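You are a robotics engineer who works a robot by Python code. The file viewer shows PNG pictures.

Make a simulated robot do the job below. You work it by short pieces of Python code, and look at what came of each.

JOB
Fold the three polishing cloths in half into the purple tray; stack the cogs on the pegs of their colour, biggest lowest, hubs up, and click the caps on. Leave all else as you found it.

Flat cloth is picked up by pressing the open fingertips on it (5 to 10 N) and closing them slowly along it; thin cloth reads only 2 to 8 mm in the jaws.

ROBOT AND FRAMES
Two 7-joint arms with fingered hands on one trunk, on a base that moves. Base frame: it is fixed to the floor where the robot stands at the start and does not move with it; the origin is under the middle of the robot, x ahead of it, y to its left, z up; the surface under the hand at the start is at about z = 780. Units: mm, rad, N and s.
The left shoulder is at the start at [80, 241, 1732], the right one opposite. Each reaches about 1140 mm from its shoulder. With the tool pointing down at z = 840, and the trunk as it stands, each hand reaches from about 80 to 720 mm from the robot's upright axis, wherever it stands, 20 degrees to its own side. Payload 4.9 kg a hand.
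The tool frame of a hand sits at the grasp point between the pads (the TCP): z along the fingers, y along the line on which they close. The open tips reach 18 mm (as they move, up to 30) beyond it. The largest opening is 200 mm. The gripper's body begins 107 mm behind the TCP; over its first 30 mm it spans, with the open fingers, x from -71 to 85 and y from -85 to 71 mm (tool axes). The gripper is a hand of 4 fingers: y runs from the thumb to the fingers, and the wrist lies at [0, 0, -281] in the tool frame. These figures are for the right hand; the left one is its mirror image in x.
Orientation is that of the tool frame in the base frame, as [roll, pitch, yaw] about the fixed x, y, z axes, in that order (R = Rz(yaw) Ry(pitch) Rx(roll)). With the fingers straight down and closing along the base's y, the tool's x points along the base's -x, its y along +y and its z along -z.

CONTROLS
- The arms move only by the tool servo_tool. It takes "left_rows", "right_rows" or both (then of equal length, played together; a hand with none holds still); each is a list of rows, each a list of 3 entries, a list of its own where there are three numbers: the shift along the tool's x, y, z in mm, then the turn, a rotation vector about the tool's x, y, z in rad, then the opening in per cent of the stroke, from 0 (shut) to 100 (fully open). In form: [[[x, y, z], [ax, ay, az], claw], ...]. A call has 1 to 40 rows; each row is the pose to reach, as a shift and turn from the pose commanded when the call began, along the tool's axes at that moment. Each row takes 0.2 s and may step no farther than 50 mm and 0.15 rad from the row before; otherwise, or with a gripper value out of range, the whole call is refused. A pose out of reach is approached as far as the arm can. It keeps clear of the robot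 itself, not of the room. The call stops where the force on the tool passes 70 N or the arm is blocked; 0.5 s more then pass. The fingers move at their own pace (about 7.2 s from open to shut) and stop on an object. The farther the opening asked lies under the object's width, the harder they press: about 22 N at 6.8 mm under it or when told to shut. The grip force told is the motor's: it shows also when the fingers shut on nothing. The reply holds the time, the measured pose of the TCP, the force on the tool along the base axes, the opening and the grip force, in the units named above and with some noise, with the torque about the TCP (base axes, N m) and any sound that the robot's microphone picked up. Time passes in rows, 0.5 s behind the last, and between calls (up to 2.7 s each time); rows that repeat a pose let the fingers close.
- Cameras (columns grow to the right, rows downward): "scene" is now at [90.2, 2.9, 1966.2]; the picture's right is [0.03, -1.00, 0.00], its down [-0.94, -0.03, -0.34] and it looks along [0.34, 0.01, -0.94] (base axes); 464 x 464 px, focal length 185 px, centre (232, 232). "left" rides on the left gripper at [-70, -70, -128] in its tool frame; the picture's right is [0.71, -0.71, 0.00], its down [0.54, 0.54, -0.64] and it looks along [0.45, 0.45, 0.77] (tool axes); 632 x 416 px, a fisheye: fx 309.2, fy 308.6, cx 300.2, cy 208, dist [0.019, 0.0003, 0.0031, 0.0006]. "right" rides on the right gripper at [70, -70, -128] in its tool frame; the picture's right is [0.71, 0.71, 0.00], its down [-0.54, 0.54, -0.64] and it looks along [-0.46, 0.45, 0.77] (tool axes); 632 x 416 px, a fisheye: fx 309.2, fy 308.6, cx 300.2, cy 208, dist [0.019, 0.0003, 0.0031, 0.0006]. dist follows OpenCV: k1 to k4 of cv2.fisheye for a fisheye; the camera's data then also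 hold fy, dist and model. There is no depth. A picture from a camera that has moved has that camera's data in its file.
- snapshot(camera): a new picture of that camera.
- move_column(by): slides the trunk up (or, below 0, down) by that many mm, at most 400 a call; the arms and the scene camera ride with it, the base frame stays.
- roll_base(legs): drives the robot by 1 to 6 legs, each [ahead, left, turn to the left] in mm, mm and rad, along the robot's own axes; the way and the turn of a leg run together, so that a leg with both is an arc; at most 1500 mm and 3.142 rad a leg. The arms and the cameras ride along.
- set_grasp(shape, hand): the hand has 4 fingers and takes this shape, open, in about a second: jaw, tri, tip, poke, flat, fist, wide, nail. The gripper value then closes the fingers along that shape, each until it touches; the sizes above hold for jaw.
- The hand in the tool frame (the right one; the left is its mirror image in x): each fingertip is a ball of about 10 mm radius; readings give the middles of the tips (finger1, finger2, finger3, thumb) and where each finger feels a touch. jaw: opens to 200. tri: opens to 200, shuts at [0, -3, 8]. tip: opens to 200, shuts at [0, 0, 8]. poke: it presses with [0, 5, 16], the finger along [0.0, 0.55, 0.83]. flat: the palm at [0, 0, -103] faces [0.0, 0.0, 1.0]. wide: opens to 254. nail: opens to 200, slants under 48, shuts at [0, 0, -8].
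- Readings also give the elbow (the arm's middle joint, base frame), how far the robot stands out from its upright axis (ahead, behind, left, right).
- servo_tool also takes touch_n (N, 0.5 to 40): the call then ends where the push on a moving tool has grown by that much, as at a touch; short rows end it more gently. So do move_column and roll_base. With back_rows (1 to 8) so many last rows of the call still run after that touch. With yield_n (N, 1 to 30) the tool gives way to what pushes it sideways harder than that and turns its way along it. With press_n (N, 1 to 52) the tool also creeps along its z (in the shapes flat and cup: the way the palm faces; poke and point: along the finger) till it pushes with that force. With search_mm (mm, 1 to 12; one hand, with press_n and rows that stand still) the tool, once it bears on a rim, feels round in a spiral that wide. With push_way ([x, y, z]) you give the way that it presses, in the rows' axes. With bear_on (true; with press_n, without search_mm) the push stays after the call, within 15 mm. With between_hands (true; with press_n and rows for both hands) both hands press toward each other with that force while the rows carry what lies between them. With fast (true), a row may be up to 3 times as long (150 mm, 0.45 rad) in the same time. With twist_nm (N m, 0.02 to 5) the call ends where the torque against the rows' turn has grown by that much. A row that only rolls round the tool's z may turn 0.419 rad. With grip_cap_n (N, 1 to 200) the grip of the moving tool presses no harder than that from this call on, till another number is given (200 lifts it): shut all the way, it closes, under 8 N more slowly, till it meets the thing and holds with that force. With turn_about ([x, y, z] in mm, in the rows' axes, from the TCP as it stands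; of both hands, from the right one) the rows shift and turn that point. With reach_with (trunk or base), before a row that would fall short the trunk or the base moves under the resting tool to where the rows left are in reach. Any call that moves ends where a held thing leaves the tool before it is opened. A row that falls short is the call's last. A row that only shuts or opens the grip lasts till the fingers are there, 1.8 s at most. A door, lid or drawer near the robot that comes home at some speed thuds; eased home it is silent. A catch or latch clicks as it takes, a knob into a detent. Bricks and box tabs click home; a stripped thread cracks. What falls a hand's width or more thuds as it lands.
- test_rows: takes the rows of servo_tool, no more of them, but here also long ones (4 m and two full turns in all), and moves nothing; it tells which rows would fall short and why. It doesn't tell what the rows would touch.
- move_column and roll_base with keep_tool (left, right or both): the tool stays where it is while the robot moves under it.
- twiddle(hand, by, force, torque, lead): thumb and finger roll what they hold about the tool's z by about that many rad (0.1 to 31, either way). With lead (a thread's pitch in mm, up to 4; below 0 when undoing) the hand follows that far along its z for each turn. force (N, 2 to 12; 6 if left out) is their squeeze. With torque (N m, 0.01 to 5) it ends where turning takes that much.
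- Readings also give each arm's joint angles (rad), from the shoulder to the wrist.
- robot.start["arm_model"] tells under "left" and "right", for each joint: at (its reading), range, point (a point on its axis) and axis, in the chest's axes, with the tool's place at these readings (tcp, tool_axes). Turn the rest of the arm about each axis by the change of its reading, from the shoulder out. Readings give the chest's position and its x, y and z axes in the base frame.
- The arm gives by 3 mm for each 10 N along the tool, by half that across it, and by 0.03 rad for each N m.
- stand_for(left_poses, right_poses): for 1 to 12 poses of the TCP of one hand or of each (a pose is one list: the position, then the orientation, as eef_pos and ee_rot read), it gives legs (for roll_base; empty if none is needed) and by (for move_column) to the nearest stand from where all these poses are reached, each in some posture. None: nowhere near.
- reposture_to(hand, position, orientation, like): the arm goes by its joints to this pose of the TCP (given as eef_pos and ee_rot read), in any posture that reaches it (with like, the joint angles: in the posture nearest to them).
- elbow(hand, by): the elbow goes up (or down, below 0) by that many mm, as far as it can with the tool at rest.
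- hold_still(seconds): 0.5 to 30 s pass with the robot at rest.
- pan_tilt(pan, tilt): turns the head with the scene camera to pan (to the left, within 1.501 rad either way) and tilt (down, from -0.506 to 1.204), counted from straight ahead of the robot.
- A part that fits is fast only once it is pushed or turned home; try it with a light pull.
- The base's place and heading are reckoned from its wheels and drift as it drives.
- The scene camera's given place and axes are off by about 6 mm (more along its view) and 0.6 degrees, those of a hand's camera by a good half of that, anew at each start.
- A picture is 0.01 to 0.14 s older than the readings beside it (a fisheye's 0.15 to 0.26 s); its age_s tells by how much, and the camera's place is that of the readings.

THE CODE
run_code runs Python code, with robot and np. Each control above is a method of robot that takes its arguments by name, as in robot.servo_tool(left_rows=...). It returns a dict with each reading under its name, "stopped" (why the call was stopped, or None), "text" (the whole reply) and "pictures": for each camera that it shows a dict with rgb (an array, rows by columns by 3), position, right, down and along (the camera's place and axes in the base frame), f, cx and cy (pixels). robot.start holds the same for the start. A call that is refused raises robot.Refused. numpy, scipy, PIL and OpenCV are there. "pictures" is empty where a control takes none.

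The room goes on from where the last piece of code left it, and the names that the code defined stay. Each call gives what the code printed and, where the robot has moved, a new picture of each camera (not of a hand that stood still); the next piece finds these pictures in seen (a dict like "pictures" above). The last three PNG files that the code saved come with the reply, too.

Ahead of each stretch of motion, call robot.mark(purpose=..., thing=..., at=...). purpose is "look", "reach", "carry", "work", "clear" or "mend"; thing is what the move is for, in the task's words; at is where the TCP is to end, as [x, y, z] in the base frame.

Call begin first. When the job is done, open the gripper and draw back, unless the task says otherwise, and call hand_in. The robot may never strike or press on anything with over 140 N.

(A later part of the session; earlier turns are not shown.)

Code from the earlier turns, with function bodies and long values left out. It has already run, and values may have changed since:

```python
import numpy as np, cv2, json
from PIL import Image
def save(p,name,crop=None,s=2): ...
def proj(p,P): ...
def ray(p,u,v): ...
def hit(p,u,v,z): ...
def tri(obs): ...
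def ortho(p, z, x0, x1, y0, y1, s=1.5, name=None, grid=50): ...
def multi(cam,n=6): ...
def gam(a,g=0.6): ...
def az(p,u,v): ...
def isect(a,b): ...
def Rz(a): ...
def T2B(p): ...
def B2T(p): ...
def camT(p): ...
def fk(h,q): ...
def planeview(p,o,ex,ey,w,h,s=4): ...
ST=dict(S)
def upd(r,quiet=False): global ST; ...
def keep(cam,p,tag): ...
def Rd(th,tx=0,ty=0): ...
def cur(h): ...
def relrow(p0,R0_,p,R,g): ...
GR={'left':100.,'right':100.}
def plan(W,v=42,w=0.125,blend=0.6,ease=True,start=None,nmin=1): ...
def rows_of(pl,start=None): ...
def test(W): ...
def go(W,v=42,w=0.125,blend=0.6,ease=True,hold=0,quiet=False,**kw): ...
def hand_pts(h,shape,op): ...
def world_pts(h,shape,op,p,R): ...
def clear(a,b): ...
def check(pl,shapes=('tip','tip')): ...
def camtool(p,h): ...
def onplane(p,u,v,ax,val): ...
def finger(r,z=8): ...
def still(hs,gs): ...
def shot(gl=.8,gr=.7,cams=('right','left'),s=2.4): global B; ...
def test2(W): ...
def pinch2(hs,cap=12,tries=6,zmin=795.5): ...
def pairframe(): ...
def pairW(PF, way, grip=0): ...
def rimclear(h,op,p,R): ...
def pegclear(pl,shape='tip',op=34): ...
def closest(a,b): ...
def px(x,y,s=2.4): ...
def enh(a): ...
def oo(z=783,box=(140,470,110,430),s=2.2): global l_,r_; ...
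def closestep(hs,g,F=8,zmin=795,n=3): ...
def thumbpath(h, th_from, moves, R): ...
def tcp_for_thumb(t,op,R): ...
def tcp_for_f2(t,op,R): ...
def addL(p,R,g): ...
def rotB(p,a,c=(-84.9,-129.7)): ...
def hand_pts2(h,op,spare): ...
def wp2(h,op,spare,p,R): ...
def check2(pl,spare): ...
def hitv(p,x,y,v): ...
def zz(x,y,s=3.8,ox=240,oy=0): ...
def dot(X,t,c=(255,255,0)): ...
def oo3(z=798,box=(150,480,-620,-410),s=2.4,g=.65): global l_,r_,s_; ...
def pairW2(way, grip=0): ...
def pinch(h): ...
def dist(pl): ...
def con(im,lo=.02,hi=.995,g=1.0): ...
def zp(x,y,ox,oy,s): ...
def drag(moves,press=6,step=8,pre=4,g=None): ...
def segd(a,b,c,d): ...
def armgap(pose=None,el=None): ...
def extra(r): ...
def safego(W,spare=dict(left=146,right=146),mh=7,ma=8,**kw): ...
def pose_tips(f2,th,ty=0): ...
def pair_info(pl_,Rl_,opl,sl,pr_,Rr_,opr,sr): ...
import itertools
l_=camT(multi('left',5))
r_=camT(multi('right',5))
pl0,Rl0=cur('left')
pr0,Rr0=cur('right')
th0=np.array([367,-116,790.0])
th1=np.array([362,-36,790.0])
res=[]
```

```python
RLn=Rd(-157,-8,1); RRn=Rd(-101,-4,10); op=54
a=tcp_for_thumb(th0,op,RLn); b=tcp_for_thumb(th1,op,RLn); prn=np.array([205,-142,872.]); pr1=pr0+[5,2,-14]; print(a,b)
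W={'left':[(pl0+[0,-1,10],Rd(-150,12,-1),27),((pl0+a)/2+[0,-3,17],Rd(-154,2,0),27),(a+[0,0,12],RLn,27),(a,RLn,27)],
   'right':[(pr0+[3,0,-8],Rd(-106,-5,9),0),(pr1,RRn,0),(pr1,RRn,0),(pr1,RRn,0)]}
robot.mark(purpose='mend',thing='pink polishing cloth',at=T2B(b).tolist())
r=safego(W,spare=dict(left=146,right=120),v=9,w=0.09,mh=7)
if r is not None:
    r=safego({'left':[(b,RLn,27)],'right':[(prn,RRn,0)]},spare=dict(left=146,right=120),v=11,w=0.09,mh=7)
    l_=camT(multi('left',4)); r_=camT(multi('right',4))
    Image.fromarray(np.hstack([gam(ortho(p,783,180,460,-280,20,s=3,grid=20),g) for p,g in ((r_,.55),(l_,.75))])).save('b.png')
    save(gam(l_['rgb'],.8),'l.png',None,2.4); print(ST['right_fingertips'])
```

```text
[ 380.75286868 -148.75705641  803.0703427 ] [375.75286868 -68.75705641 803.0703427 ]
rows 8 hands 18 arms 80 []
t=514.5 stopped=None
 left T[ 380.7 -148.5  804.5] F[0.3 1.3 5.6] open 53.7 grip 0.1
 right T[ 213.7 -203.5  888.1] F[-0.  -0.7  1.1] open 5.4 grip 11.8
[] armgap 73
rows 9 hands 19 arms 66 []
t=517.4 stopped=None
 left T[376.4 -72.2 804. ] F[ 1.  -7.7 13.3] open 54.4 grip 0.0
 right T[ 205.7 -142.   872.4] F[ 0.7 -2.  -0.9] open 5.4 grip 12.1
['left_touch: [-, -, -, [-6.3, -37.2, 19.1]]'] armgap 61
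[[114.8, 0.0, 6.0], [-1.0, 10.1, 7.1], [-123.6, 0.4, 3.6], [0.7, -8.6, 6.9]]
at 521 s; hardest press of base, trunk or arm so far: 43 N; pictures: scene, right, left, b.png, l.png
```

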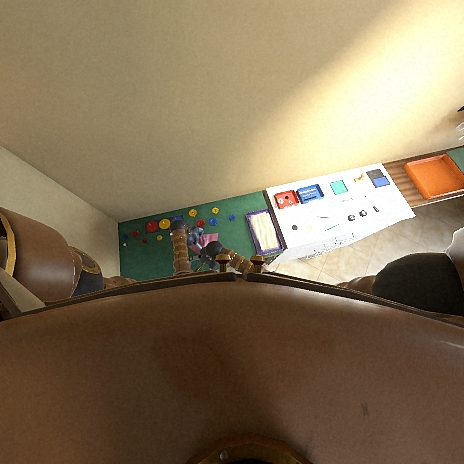

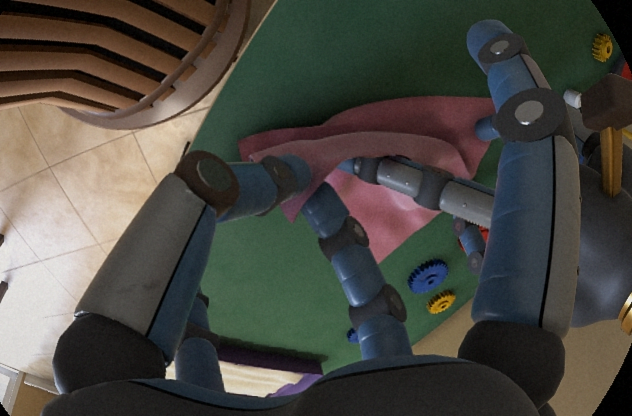

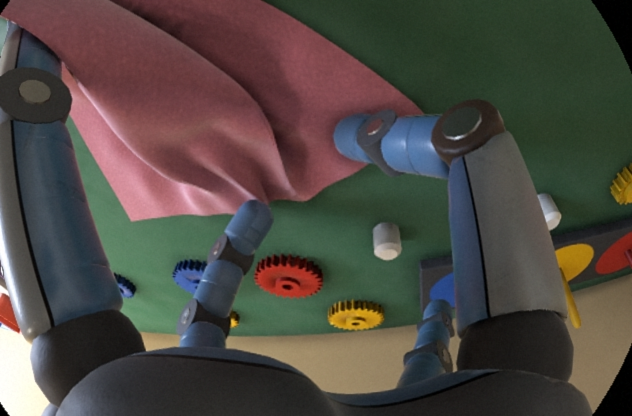

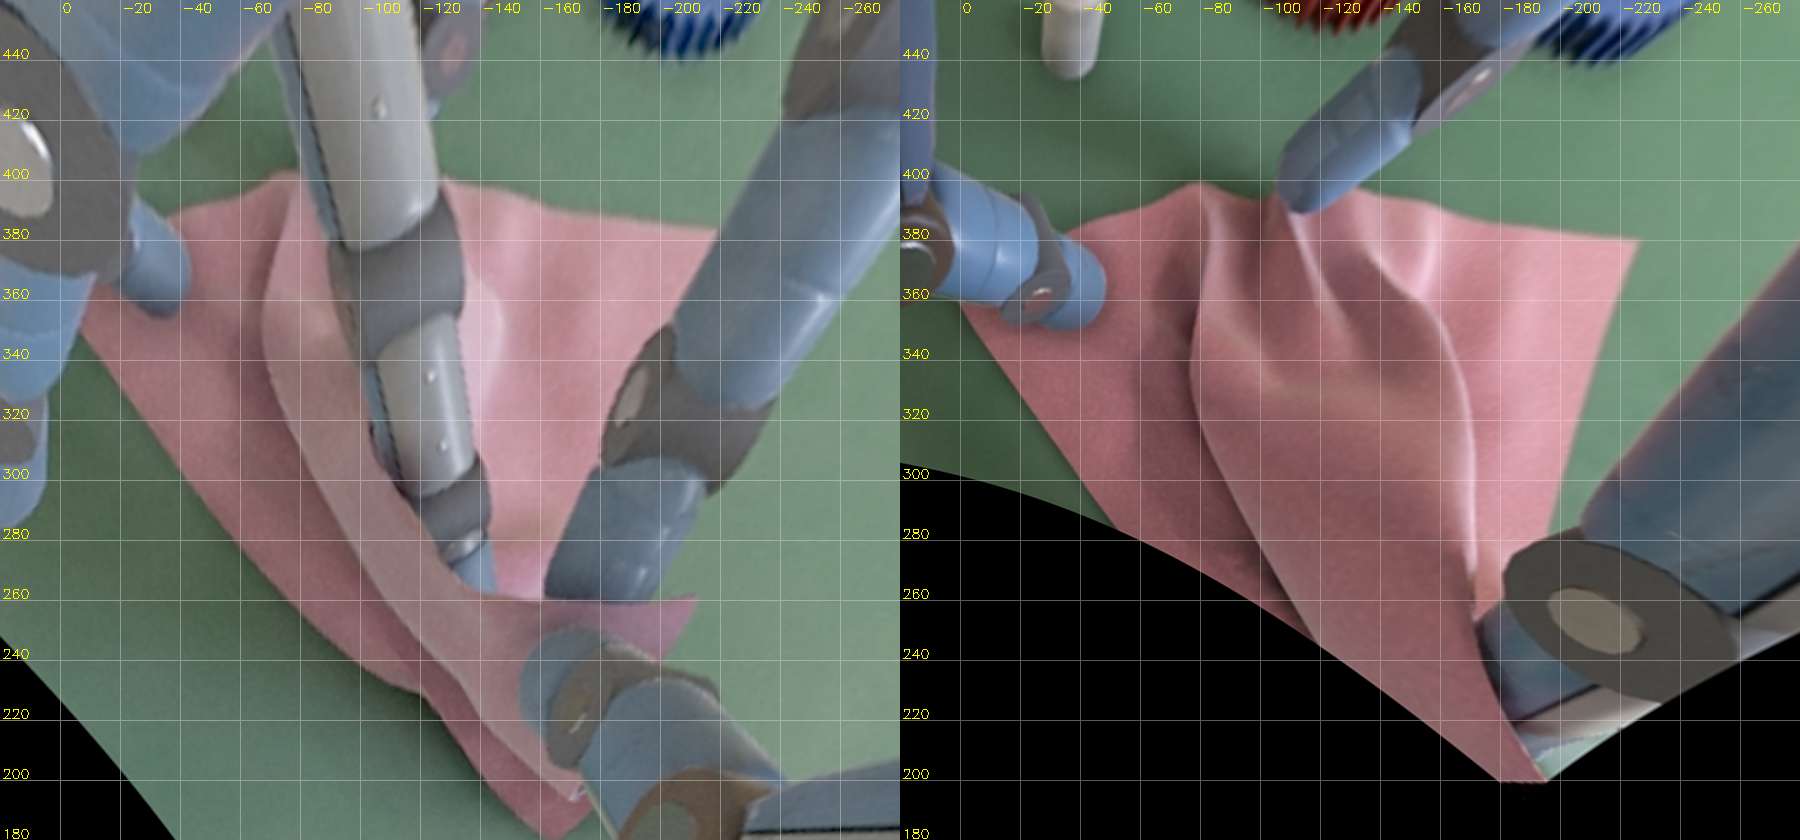

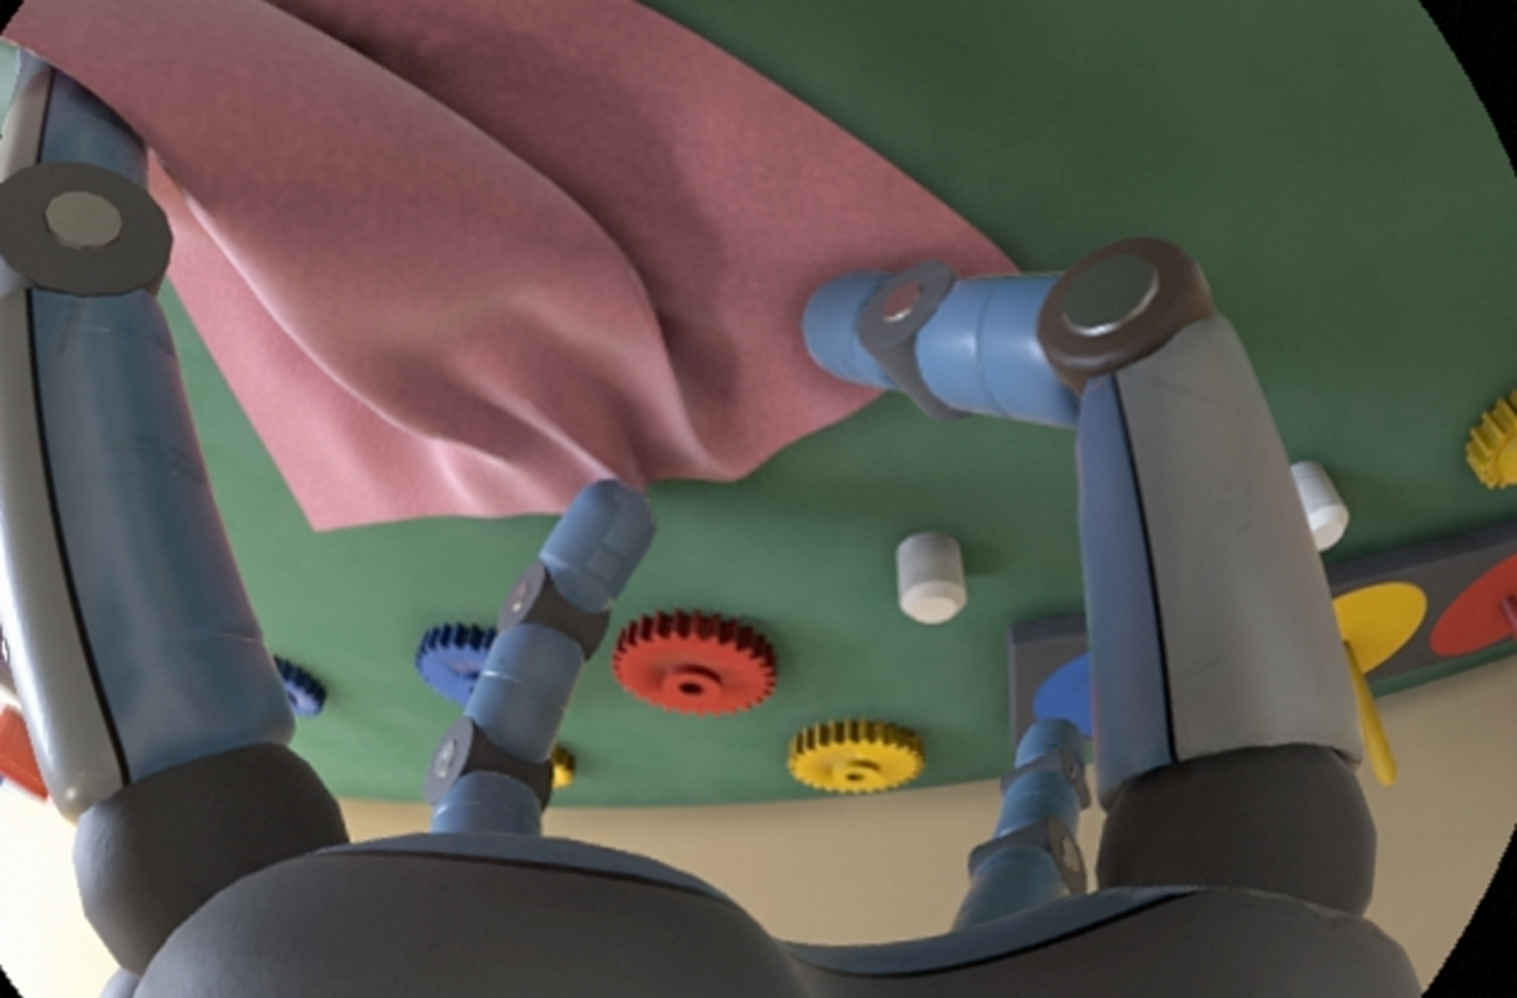

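```python
PA=l_; pl0,Rl0=cur('left'); pr0,Rr0=cur('right'); res=[]
for thl,tx,vr,zr,thr in itertools.product((-158,-152,-146),(0,4),(-142,-130,-118),(872,),(-101,-110)):
    RLn=Rd(thl,tx,1); RRn=Rd(thr,-4,10); prn=np.array([205,vr,zr])
    c=[pair_info(np.array([364,-116,z]),RLn,24,146,prn,RRn,0,120)[0] for z in(830,800)]
    res.append((min(c),c,thl,tx,vr,thr,armgap({'left':(np.array([364,-116,800]),RLn),'right':(prn,RRn)})))
res.sort(key=lambda x:-x[0])
for x in res[:20]: print(x)
```

```text
(13, [16, 13], -146, 4, -118, -110, -16)
(12, [12, 18], -146, 0, -118, -110, -9)
(12, [12, 15], -146, 4, -130, -101, -2)
(11, [11, 13], -152, 4, -118, -101, -14)
(11, [11, 24], -146, 4, -130, -110, -5)
(9, [13, 9], -146, 0, -118, -101, -7)
(9, [9, 27], -146, 4, -142, -110, 6)
(8, [8, 23], -152, 4, -118, -110, -17)
(7, [7, 21], -146, 0, -130, -101, 5)
(7, [7, 23], -146, 0, -130, -110, 2)
(7, [7, 23], -146, 4, -142, -101, 9)
(6, [6, 19], -152, 0, -118, -101, -6)
(6, [6, 25], -146, 0, -142, -110, 13)
(5, [5, 24], -152, 4, -142, -110, 6)
(5, [5, 23], -152, 4, -130, -110, -6)
(4, [4, 20], -152, 0, -142, -110, 13)
(4, [4, 20], -152, 0, -118, -110, -9)
(4, [4, 20], -152, 4, -130, -101, -3)
(4, [7, 4], -146, 4, -118, -101, -14)
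(3, [3, 18], -158, 4, -118, -101, -15)
at 521 s; hardest press of base, trunk or arm so far: 43 N; pictures: none, as the robot has not moved
```

```python
print(B2T(ST['left_elbow']),B2T(ST['right_elbow']),ST['left_joint angles'])
res=[]; pin=pr0+Rr0@[0,0,7]
for thl,tx,tyl,thr,tr,tyr,dv in itertools.product((-156,-150,-144),(0,3),(-2,2),(-101,-110),(-14,-4,6),(18,26),(0,8)):
    RLn=Rd(thl,tx,tyl); RRn=Rd(thr,tr,tyr); prn=pin+[0,dv,0]-RRn@[0,0,7]
    c=[pair_info(np.array([364,-116,z]),RLn,24,146,prn,RRn,0,120)[0] for z in(822,800)]
    ag=armgap({'left':(np.array([364,-116,800]),RLn),'right':(prn,RRn)})
    res.append((min(min(c),ag-15),c,thl,tx,tyl,thr,tr,tyr,dv,ag))
res.sort(key=lambda x:-x[0])
for x in res[:8]: print(x)
for t in(-156,-150): 
    for x in [x for x in res if x[2]==t][:4]: print(x)
```

```text
[ -21.12407203  -36.53455325 1257.        ] [-110.68287785 -466.70686791 1252.        ] [0.855, -0.232, -0.529, 1.436, 0.009, -1.171, -1.223]
(29, [29, 37], -144, 3, -2, -110, -14, 18, 8, 47)
(29, [29, 36], -144, 3, 2, -110, -14, 18, 0, 47)
(29, [29, 34], -144, 3, 2, -110, -14, 26, 8, 77)
(28, [28, 41], -144, 3, -2, -110, -14, 18, 0, 55)
(28, [28, 41], -144, 3, -2, -110, -14, 26, 8, 85)
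(28, [28, 40], -144, 3, 2, -110, -14, 26, 0, 84)
(27, [27, 39], -144, 0, -2, -110, -14, 18, 8, 51)
(27, [27, 37], -144, 0, 2, -110, -14, 18, 0, 51)
(19, [19, 32], -156, 3, 2, -110, -14, 18, 8, 40)
(18, [18, 31], -156, 3, 2, -110, -14, 26, 8, 77)
(17, [17, 30], -156, 0, 2, -110, -14, 18, 8, 44)
(17, [17, 29], -156, 0, 2, -110, -14, 26, 8, 81)
(24, [24, 36], -150, 3, 2, -110, -14, 18, 8, 40)
(23, [23, 36], -150, 3, -2, -110, -14, 18, 8, 47)
(23, [23, 36], -150, 3, 2, -110, -14, 18, 0, 47)
(23, [23, 35], -150, 3, 2, -110, -14, 26, 0, 83)
at 521 s; hardest press of base, trunk or arm so far: 43 N; pictures: none, as the robot has not moved
```

```python
RLn=Rd(-155,0,1); RRn=Rd(-110,-14,20); prn=pin+[0,4,0]-RRn@[0,0,7]
W={'left':[(pl0+[0,-2,14],Rl0,27),((372,-90,828),Rd(-156,-4,1),12),((364,-116,828),RLn,12)],
   'right':[(pr0*.7+prn*.3,Rd(-104,-8,14),0),(prn,RRn,0),(prn,RRn,0)]}
robot.mark(purpose='reach',thing='pink polishing cloth',at=T2B(np.array([364,-116,800.])).tolist())
r=safego(W,spare=dict(left=146,right=120),v=11,w=0.07,mh=7)
if r is not None:
    l_=camT(multi('left',4)); r_=camT(multi('right',4))
    Image.fromarray(np.hstack([gam(ortho(p,783,290,420,-200,-40,s=5.5,grid=20),g) for p,g in ((PA,.75),(l_,.75))])).save('b.png')
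    save(gam(l_['rgb'],.8),'l.png',None,2.4); print(ST['right_fingertips'],PA['position'],l_['position'])
```

```text
rows 8 hands 12 arms 64 []
t=523.1 stopped=None
 left T[ 362.9 -112.5  824.5] F[0.1 0.1 0.9] open 23.1 grip 0.0
 right T[ 203.8 -138.   871.9] F[ 1.4  0.1 -0.8] open 5.4 grip 11.9
[] armgap 63
[[114.8, 0.0, 6.0], [-1.0, 10.1, 7.1], [-123.6, 0.4, 3.6], [-0.4, -9.9, 6.0]] [275.82101775 -19.22462392 920.        ] [267.43446474 -77.72655319 950.3       ]
at 523 s; hardest press of base, trunk or arm so far: 43 N; pictures: scene, right, left, b.png, l.png
```

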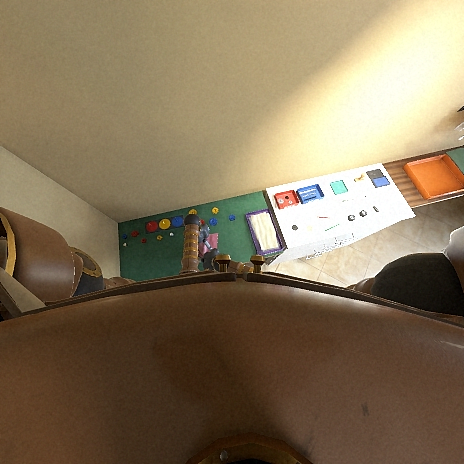

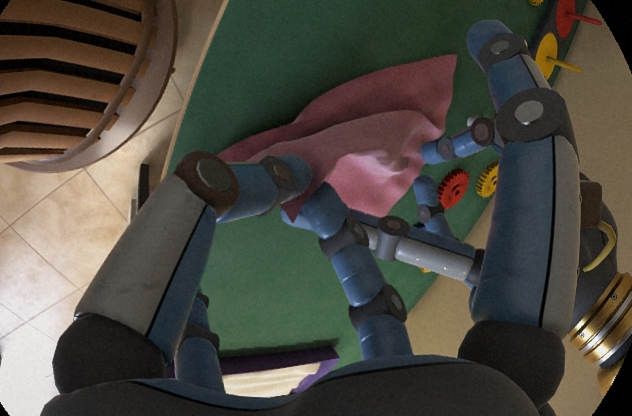

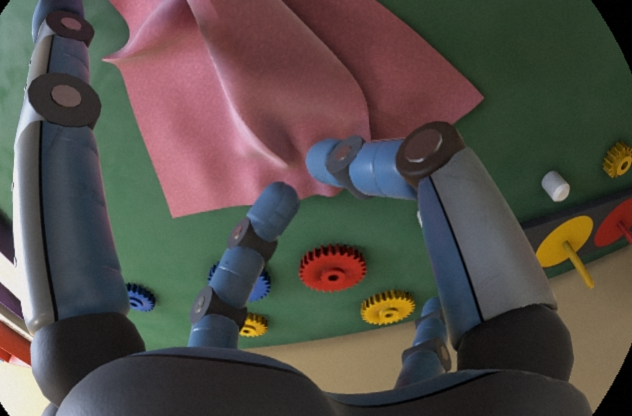

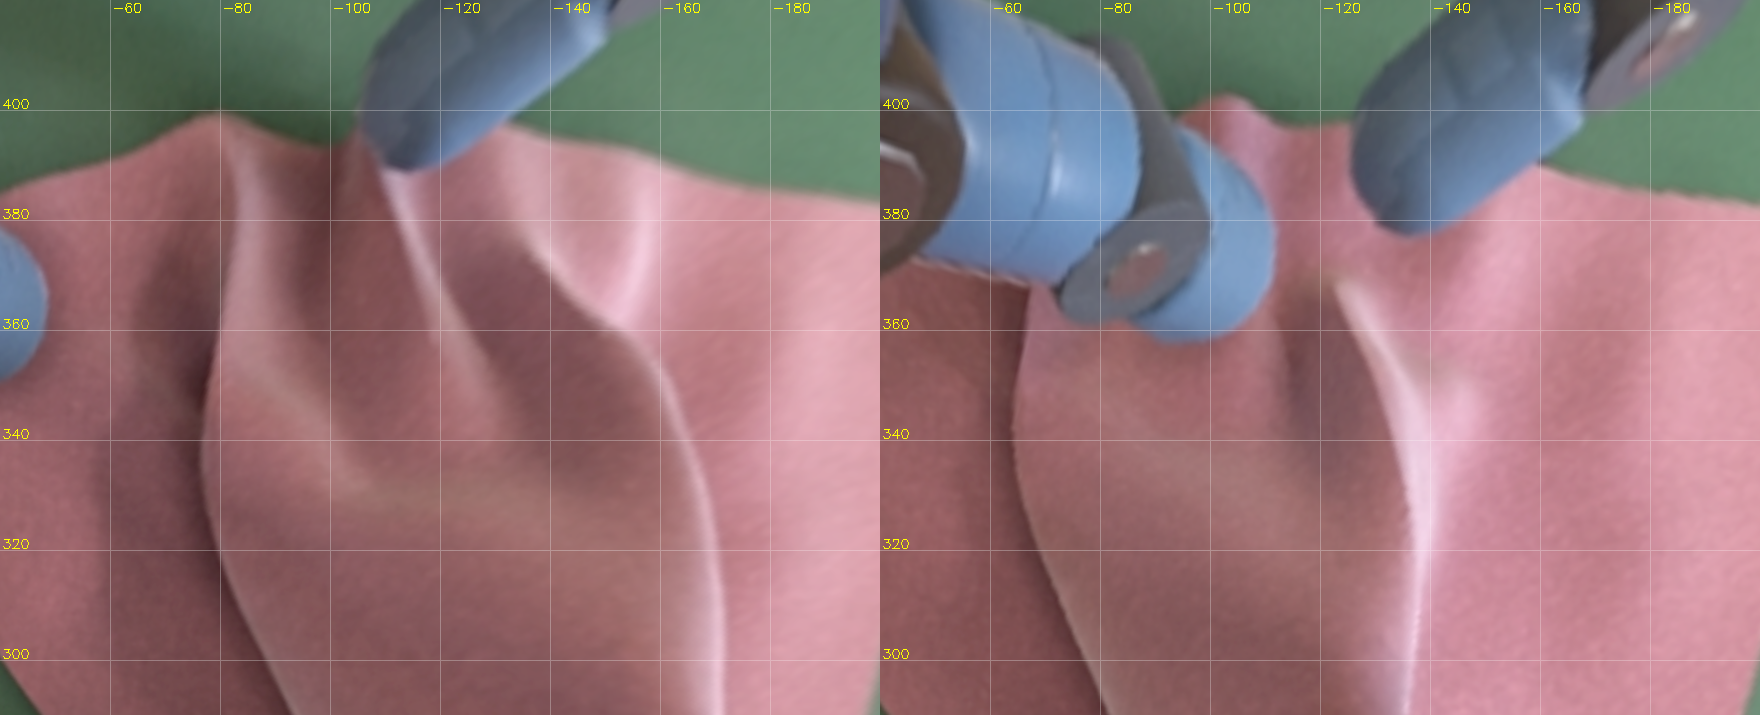

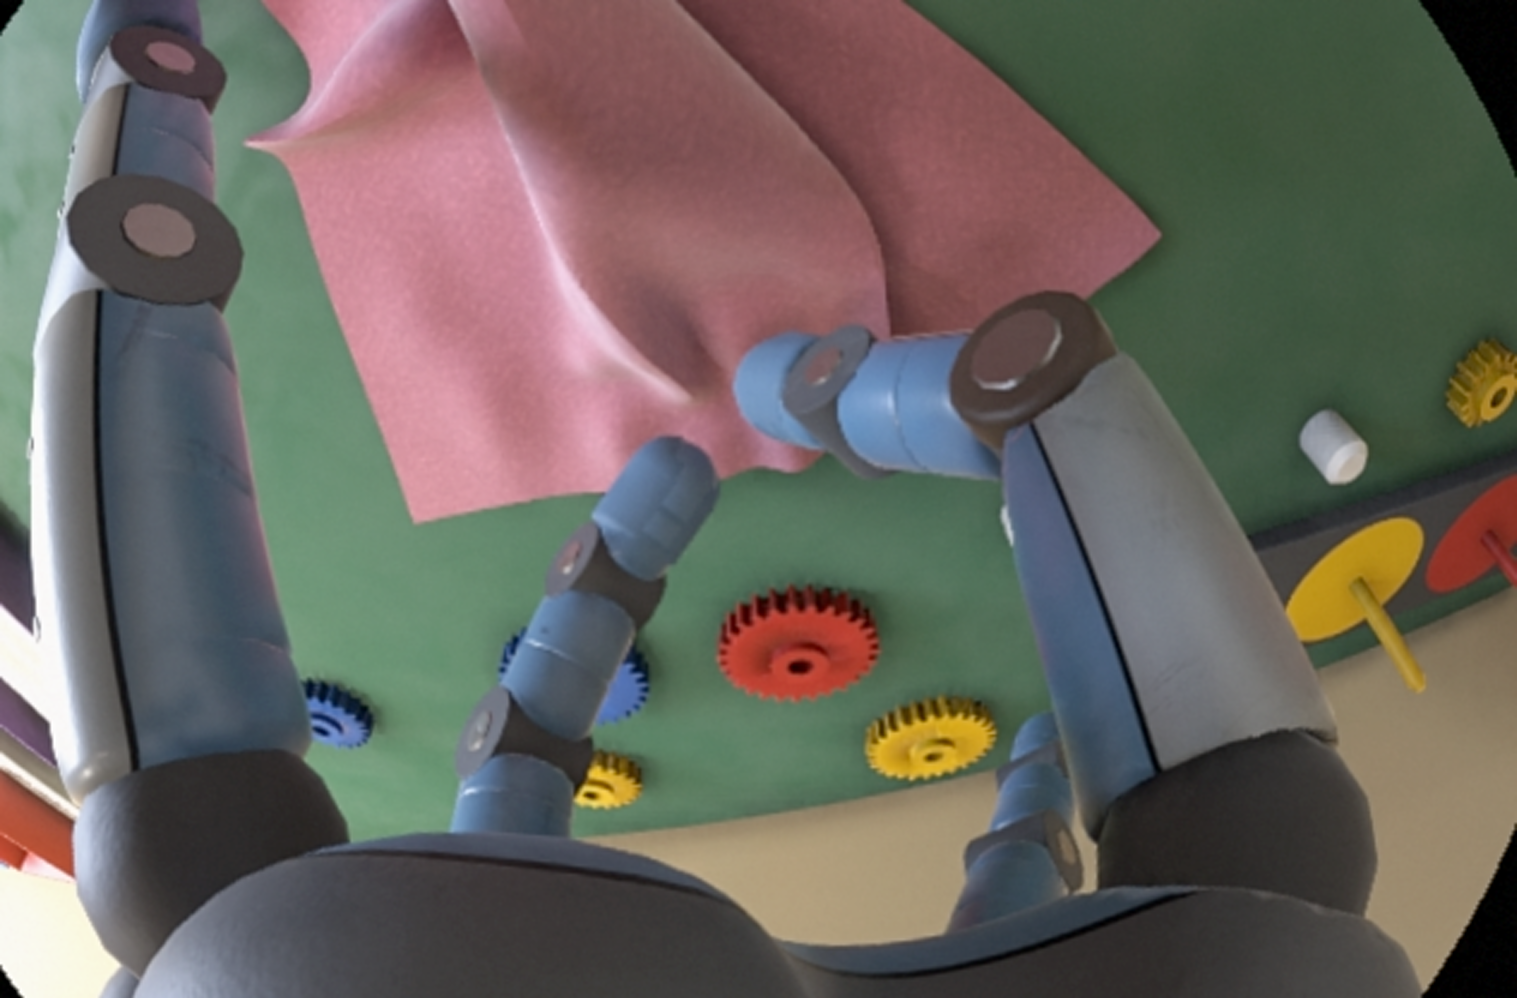

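```python
pl0,Rl0=cur('left'); pr0,Rr0=cur('right')
for thl in(-160,-155,-150,-145):
  for tyl in(-6,1):
    print(thl,tyl,[pair_info(np.array([346,-116,z]),Rd(thl,0,tyl),22,146,pr0,Rr0,0,120)[0] for z in(825,806)],[pair_info(np.array([346,-116,z])+[dz*.3,0,dz],Rd(thl,0,tyl),0,120,pr0,Rr0,0,120)[0] for z,dz in((806,0),(806,20),(806,40))],armgap({'left':(np.array([346,-116,806]),Rd(thl,0,tyl))}))
```

```text
-160 -6 [-8, 2] [17, 14, 11] 65
-160 1 [-4, 6] [14, 11, 9] 55
-155 -6 [-2, 9] [19, 14, 12] 66
-155 1 [1, 12] [17, 13, 9] 55
-150 -6 [3, 15] [22, 16, 13] 67
-150 1 [5, 16] [21, 16, 11] 55
-145 -6 [9, 20] [26, 20, 15] 67
-145 1 [9, 20] [24, 19, 14] 55
at 523 s; hardest press of base, trunk or arm so far: 43 N; pictures: none, as the robot has not moved
```

```python
RLn=Rd(-150,0,0)
W={'left':[((360,-115,815),Rd(-152,0,0),12),((347,-116,807),RLn,12)]}
robot.mark(purpose='reach',thing='pink polishing cloth',at=T2B(np.array([347,-116,807.])).tolist())
r=safego(W,spare=dict(left=146,right=120),v=7,w=0.07,mh=7)
if r is not None: shot(s=2.4)
```

```text
rows 5 hands 16 arms 57 []
t=524.6 stopped=None
 left T[ 347.1 -116.1  806.9] F[1.6 0.4 1.6] open 24.1 grip 0.2
 right T[ 204.  -138.1  871.8] F[ 1.4  0.1 -0.8] open 5.4 grip 12.2
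[] armgap 56
at 525 s; hardest press of base, trunk or arm so far: 43 N; pictures: scene, left, r.png, l.png
```

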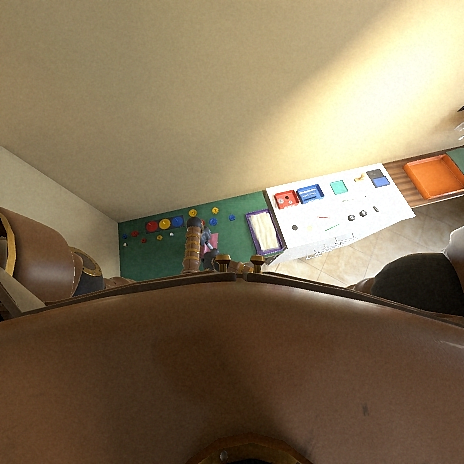

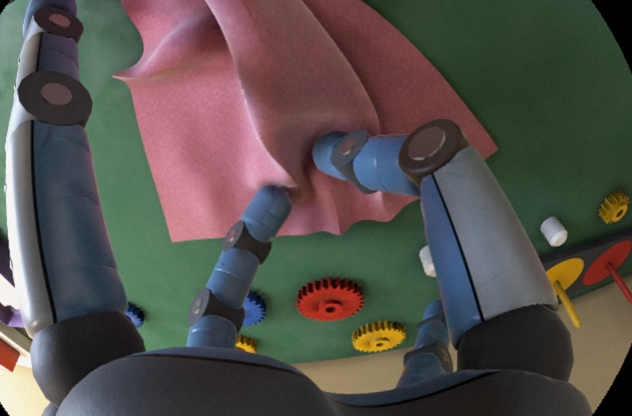

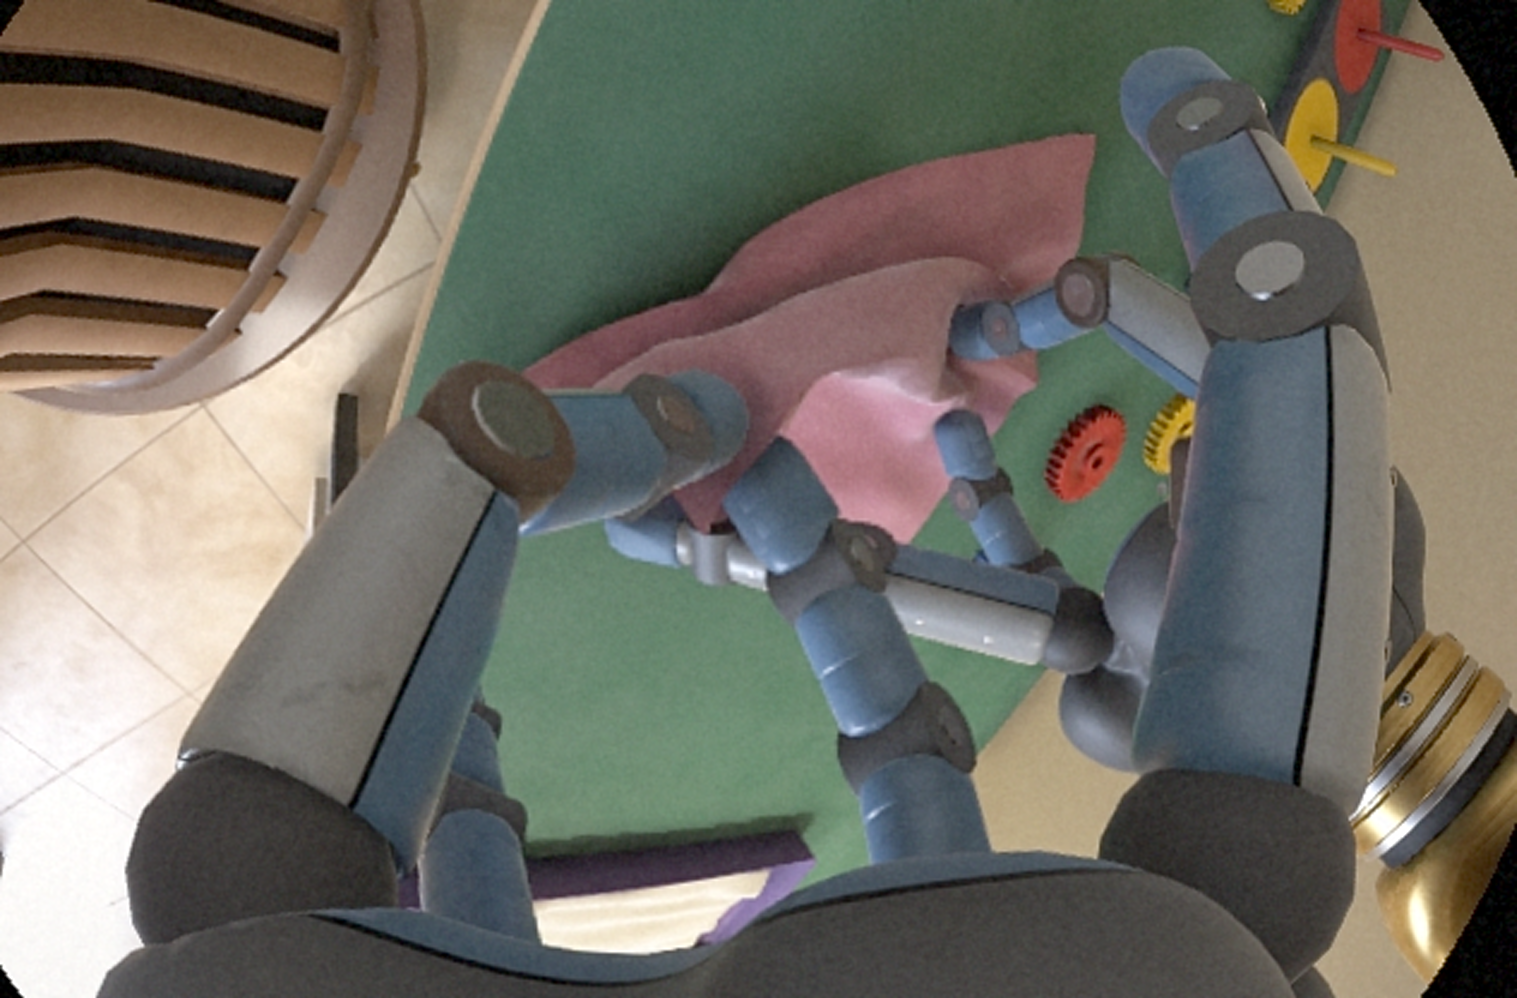

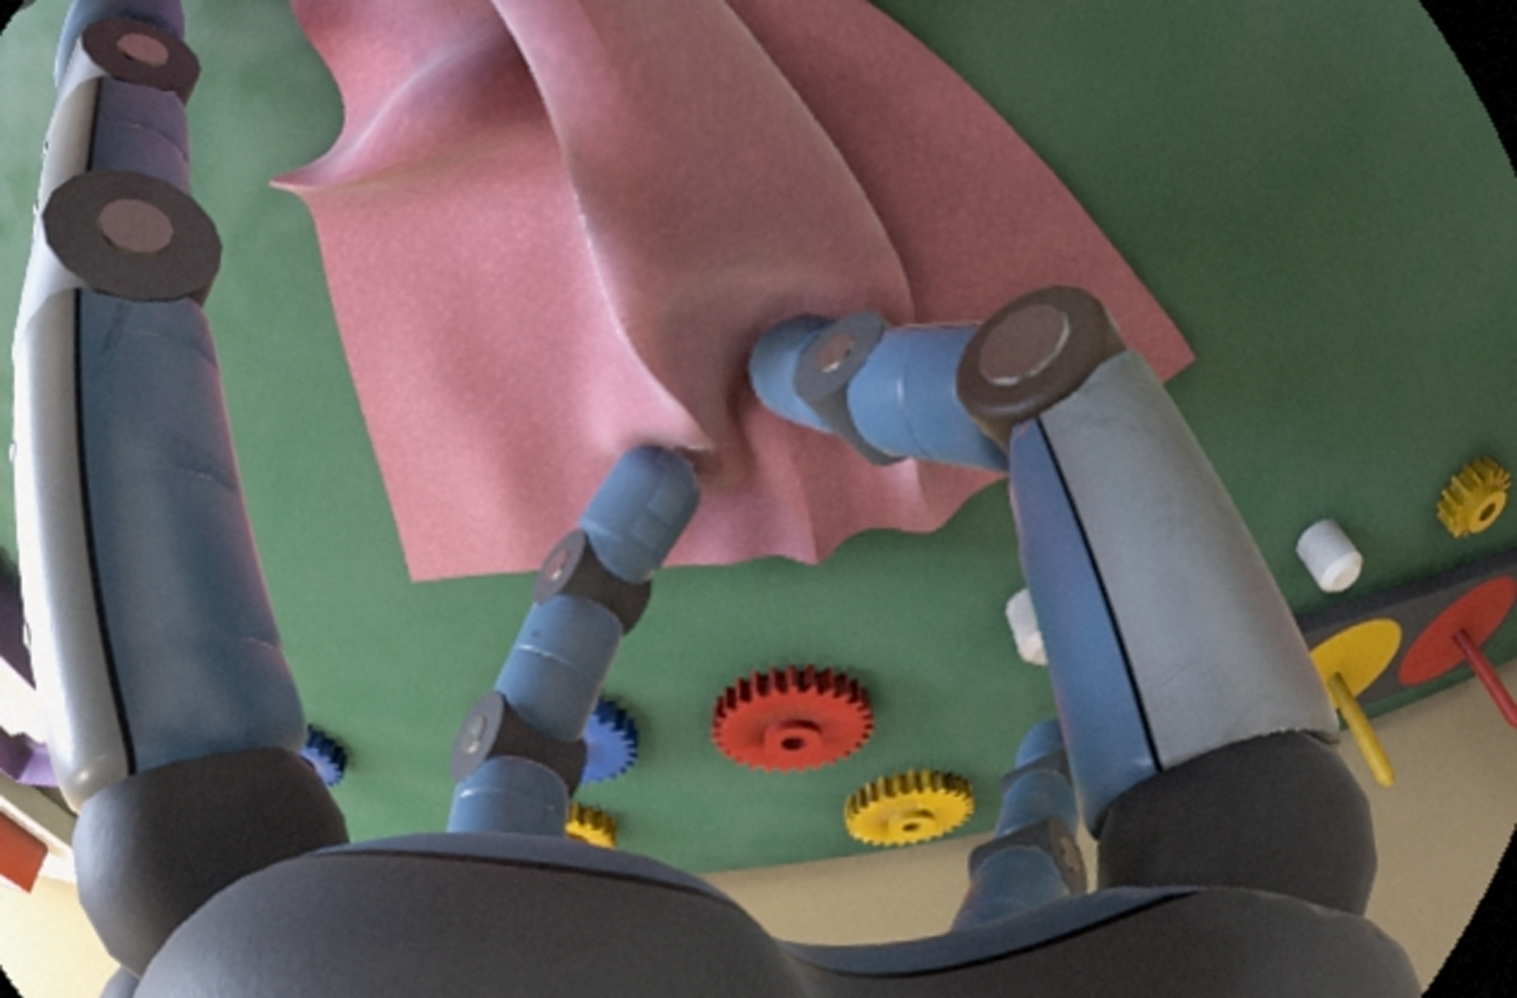

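```python
pl0,Rl0=cur('left'); tgt=np.array([340,-120,804.])
rows=[(pl0+(tgt-pl0)*t,Rl0,g) for t,g in((.4,12),(.8,9.5),(1,7),(1,4),(1,4))]
pl={'left':rows}; c=check2(pl,dict(left=146,right=120)); print(c)
if min(c)>=5:
    robot.mark(purpose='work',thing='pink polishing cloth',at=T2B(tgt).tolist())
    r=upd(robot.servo_tool(**rows_of(pl))); extra(r); GR['left']=4; print(ST['left_fingertips'])
    shot(s=2.4)
```

```text
[15, 13, 13, 13, 13]
t=526.2 stopped=None
 left T[ 340.3 -120.4  804.2] F[-0.2  0.9  1.3] open 18.0 grip 11.8
 right T[ 203.9 -138.1  871.8] F[ 1.4  0.1 -0.8] open 5.4 grip 12.6
[] armgap 51
[[-122.1, -0.4, 3.5], [-0.6, 7.6, 1.7], [119.8, 0.2, 5.1], [0.3, -11.4, 4.5]]
at 526 s; hardest press of base, trunk or arm so far: 43 N; pictures: scene, left, r.png, l.png
```

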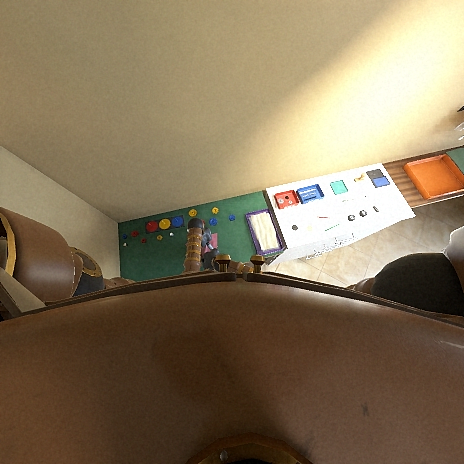

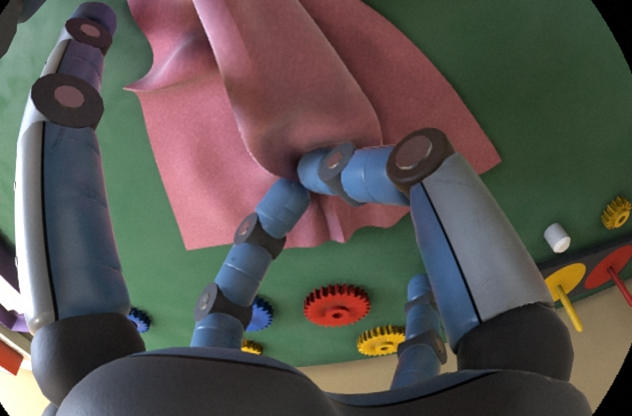

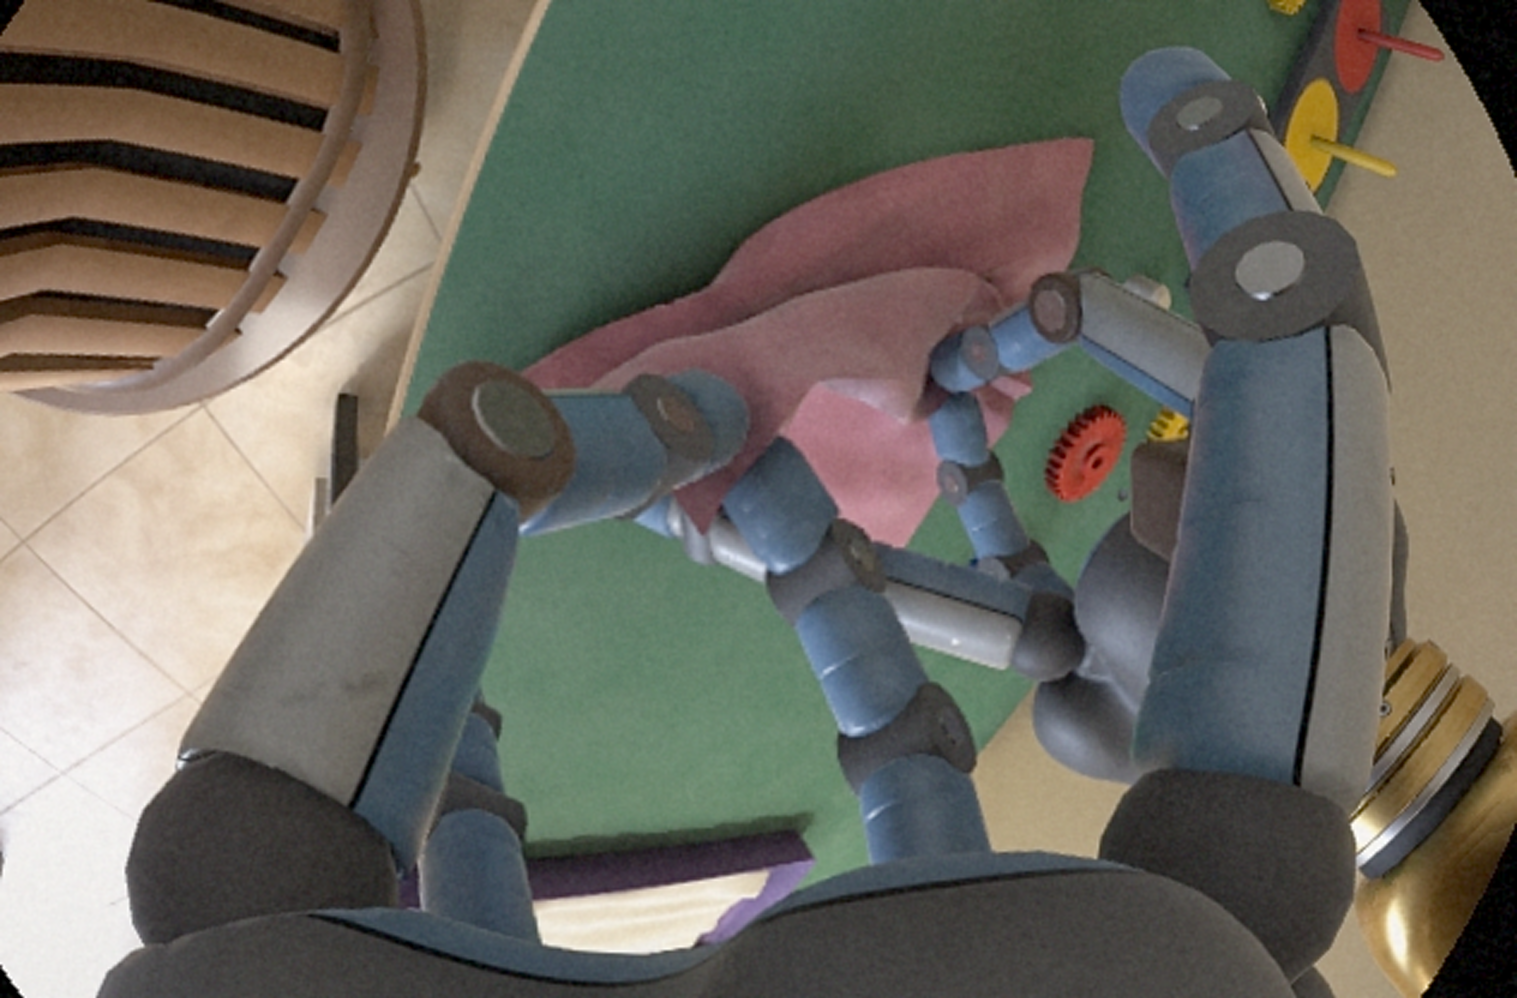

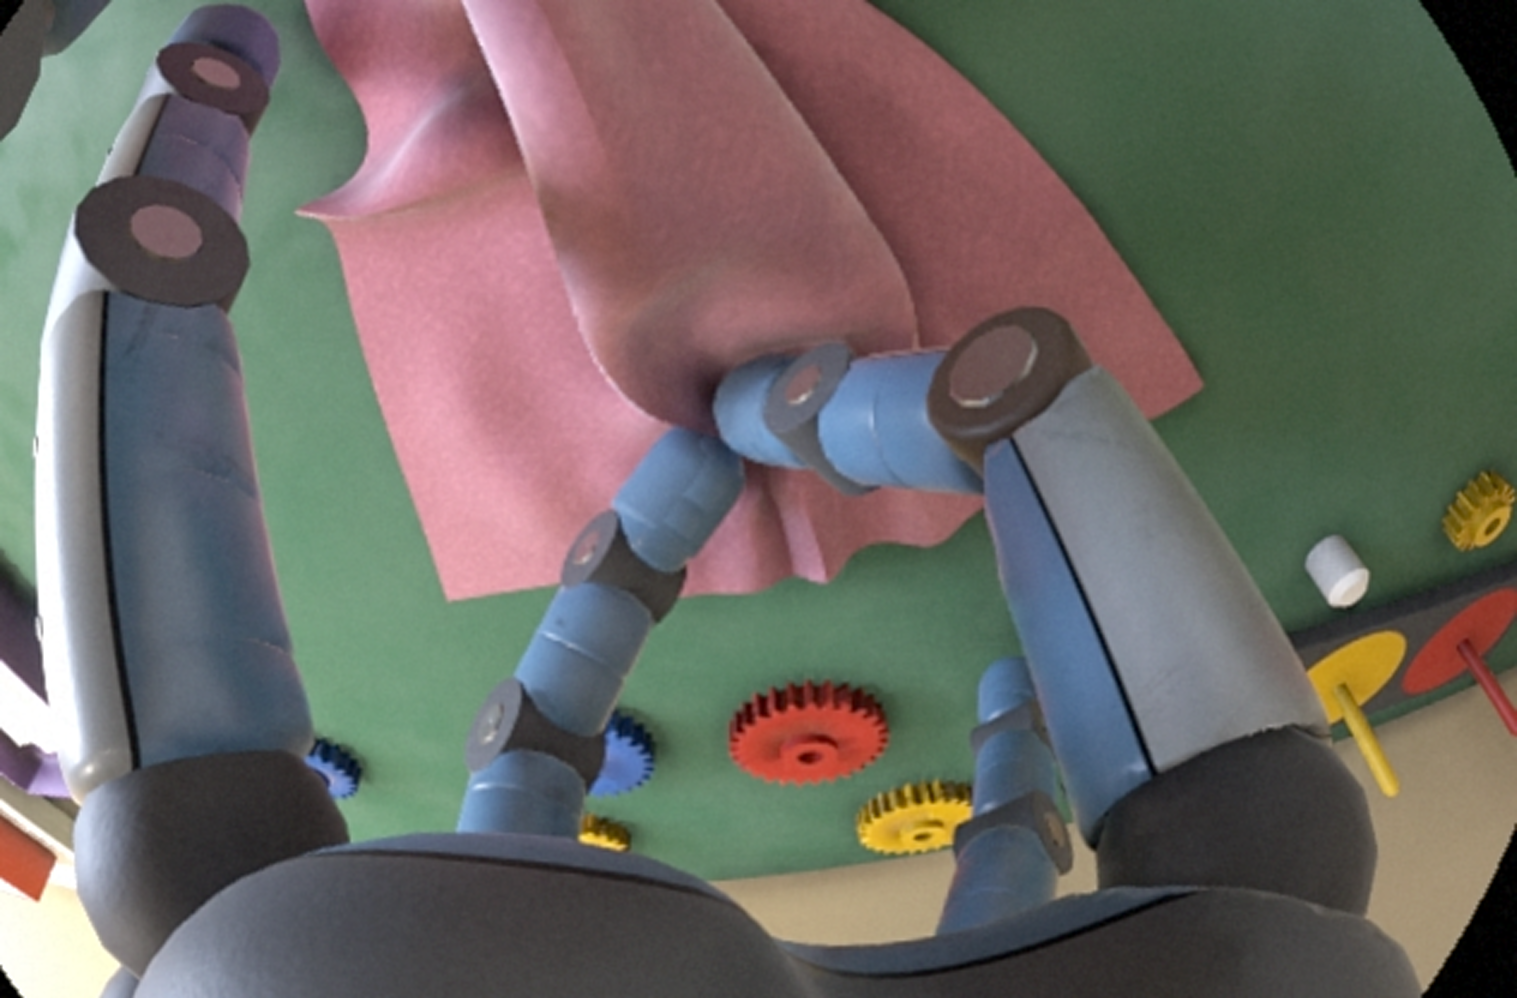

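```python
l_=camT(multi('left',4)); r_=camT(multi('right',4))
Image.fromarray(np.hstack([gam(ortho(p,783,300,420,-240,10,s=3.8,grid=20),g) for p,g in ((r_,.55),(l_,.75))])).save('b.png')
for nm,x,y,z in(('k8 edge',825,582,792),('k8 in',790,495,792),('valley',865,545,783),('k10',935,546,789),('F',449,600,783),('B',1203,386,783),('k7 valley',792,576,783)): print(nm,hit(l_,x/2.4,y/2.4,z).round(1))
```

```text
k8 edge [ 394.5 -105.5  792. ]
k8 in [ 361.5 -108.5  792. ]
valley [392.4 -92.6 783. ]
k10 [392.5 -73.7 789. ]
F [ 382.4 -219.7  783. ]
B [361.9   7.5 783. ]
k7 valley [ 398.9 -115.   783. ]
at 526 s; hardest press of base, trunk or arm so far: 43 N; pictures: b.png
```

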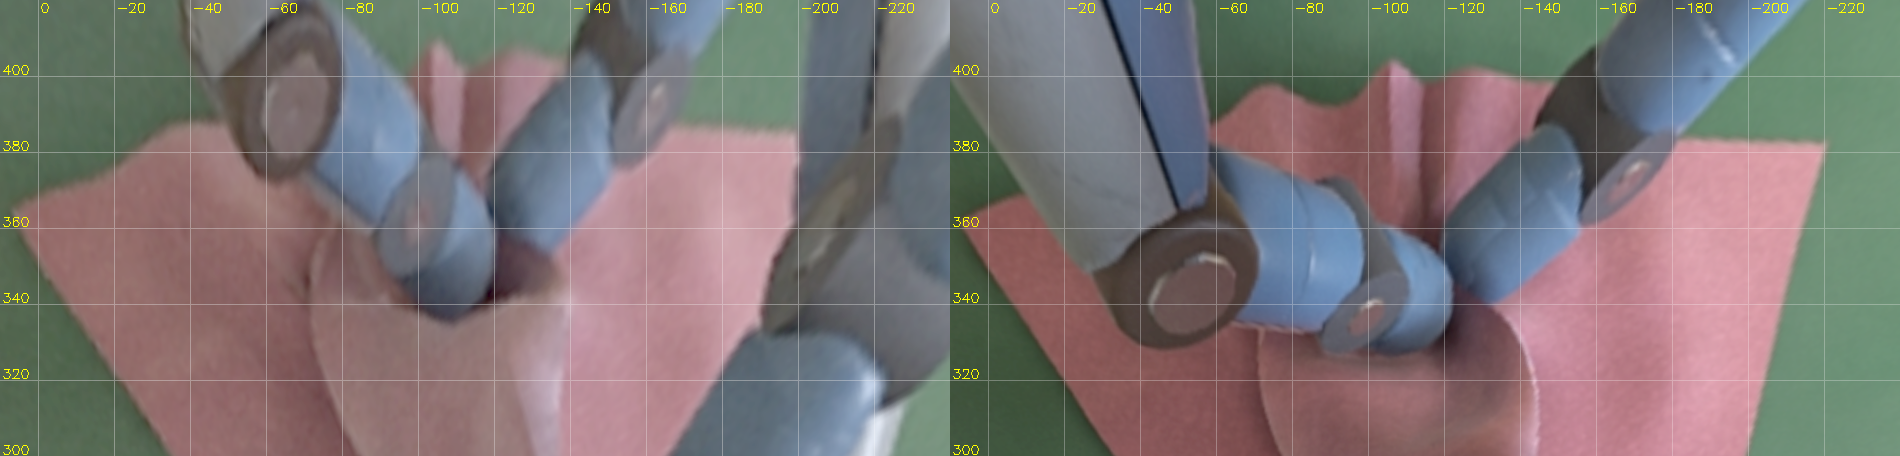

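```python
pl0,Rl0=cur('left'); pr0,Rr0=cur('right')
RLn=Rd(-158,14,0); f2=np.array([373,-124,791.]); pn=tcp_for_f2(f2,24,RLn); print(pn)
print([pair_info(pn+[0,k,0],Rd(t,14,0),24,146,pr0,Rr0,0,120)[0] for t in(-164,-158,-152) for k in(0,20)])
W={'left':[(pl0+[4,1,14],Rd(-151,3,0),12),(pn+[-4,-2,19],Rd(-157,12,0),12),(pn+[0,-1,9],RLn,12),(pn+[0,0,.5],RLn,12)]}
robot.mark(purpose='mend',thing='pink polishing cloth',at=T2B(pn+[0,20,0]).tolist())
r=safego(W,spare=dict(left=146,right=120),v=9,w=0.08,mh=6)
if r is not None:
    p0,R0=cur('left'); c=check2({'left':[(p0+[0,k,0],R0,12) for k in(10,20)]},dict(left=146,right=120)); print(c)
    if min(c)>=5: r=drag({'left':np.array([-2,19])},press=6,step=5,pre=3)
    l_=camT(multi('left',4)); r_=camT(multi('right',4))
    Image.fromarray(np.hstack([gam(ortho(p,783,300,420,-220,10,s=4,grid=20),g) for p,g in ((r_,.55),(l_,.75))])).save('b.png')
    save(gam(l_['rgb'],.8),'l.png',(150,40,480,300),4.5)
```

```text
[ 365.72846241 -106.00231291  804.08464751]
[18, 17, 27, 20, 37, 28]
rows 8 hands 11 arms 39 []
t=528.3 stopped=None
 left T[ 365.3 -105.4  804.8] F[ 0.1 -0.5  2.9] open 25.5 grip 0.2
 right T[ 203.8 -138.   871.7] F[ 1.7 -0.4 -0.2] open 5.4 grip 12.0
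[] armgap 74
[22, 19]
t=530.5 stopped=None
 left T[363.2 -87.6 804.2] F[ 1.1 -0.5  3.1] open 25.2 grip 0.0
 right T[ 203.8 -138.1  871.8] F[ 1.7 -0.4 -0.2] open 5.4 grip 12.0
[] armgap 75
at 531 s; hardest press of base, trunk or arm so far: 43 N; pictures: scene, left, b.png, l.png
```

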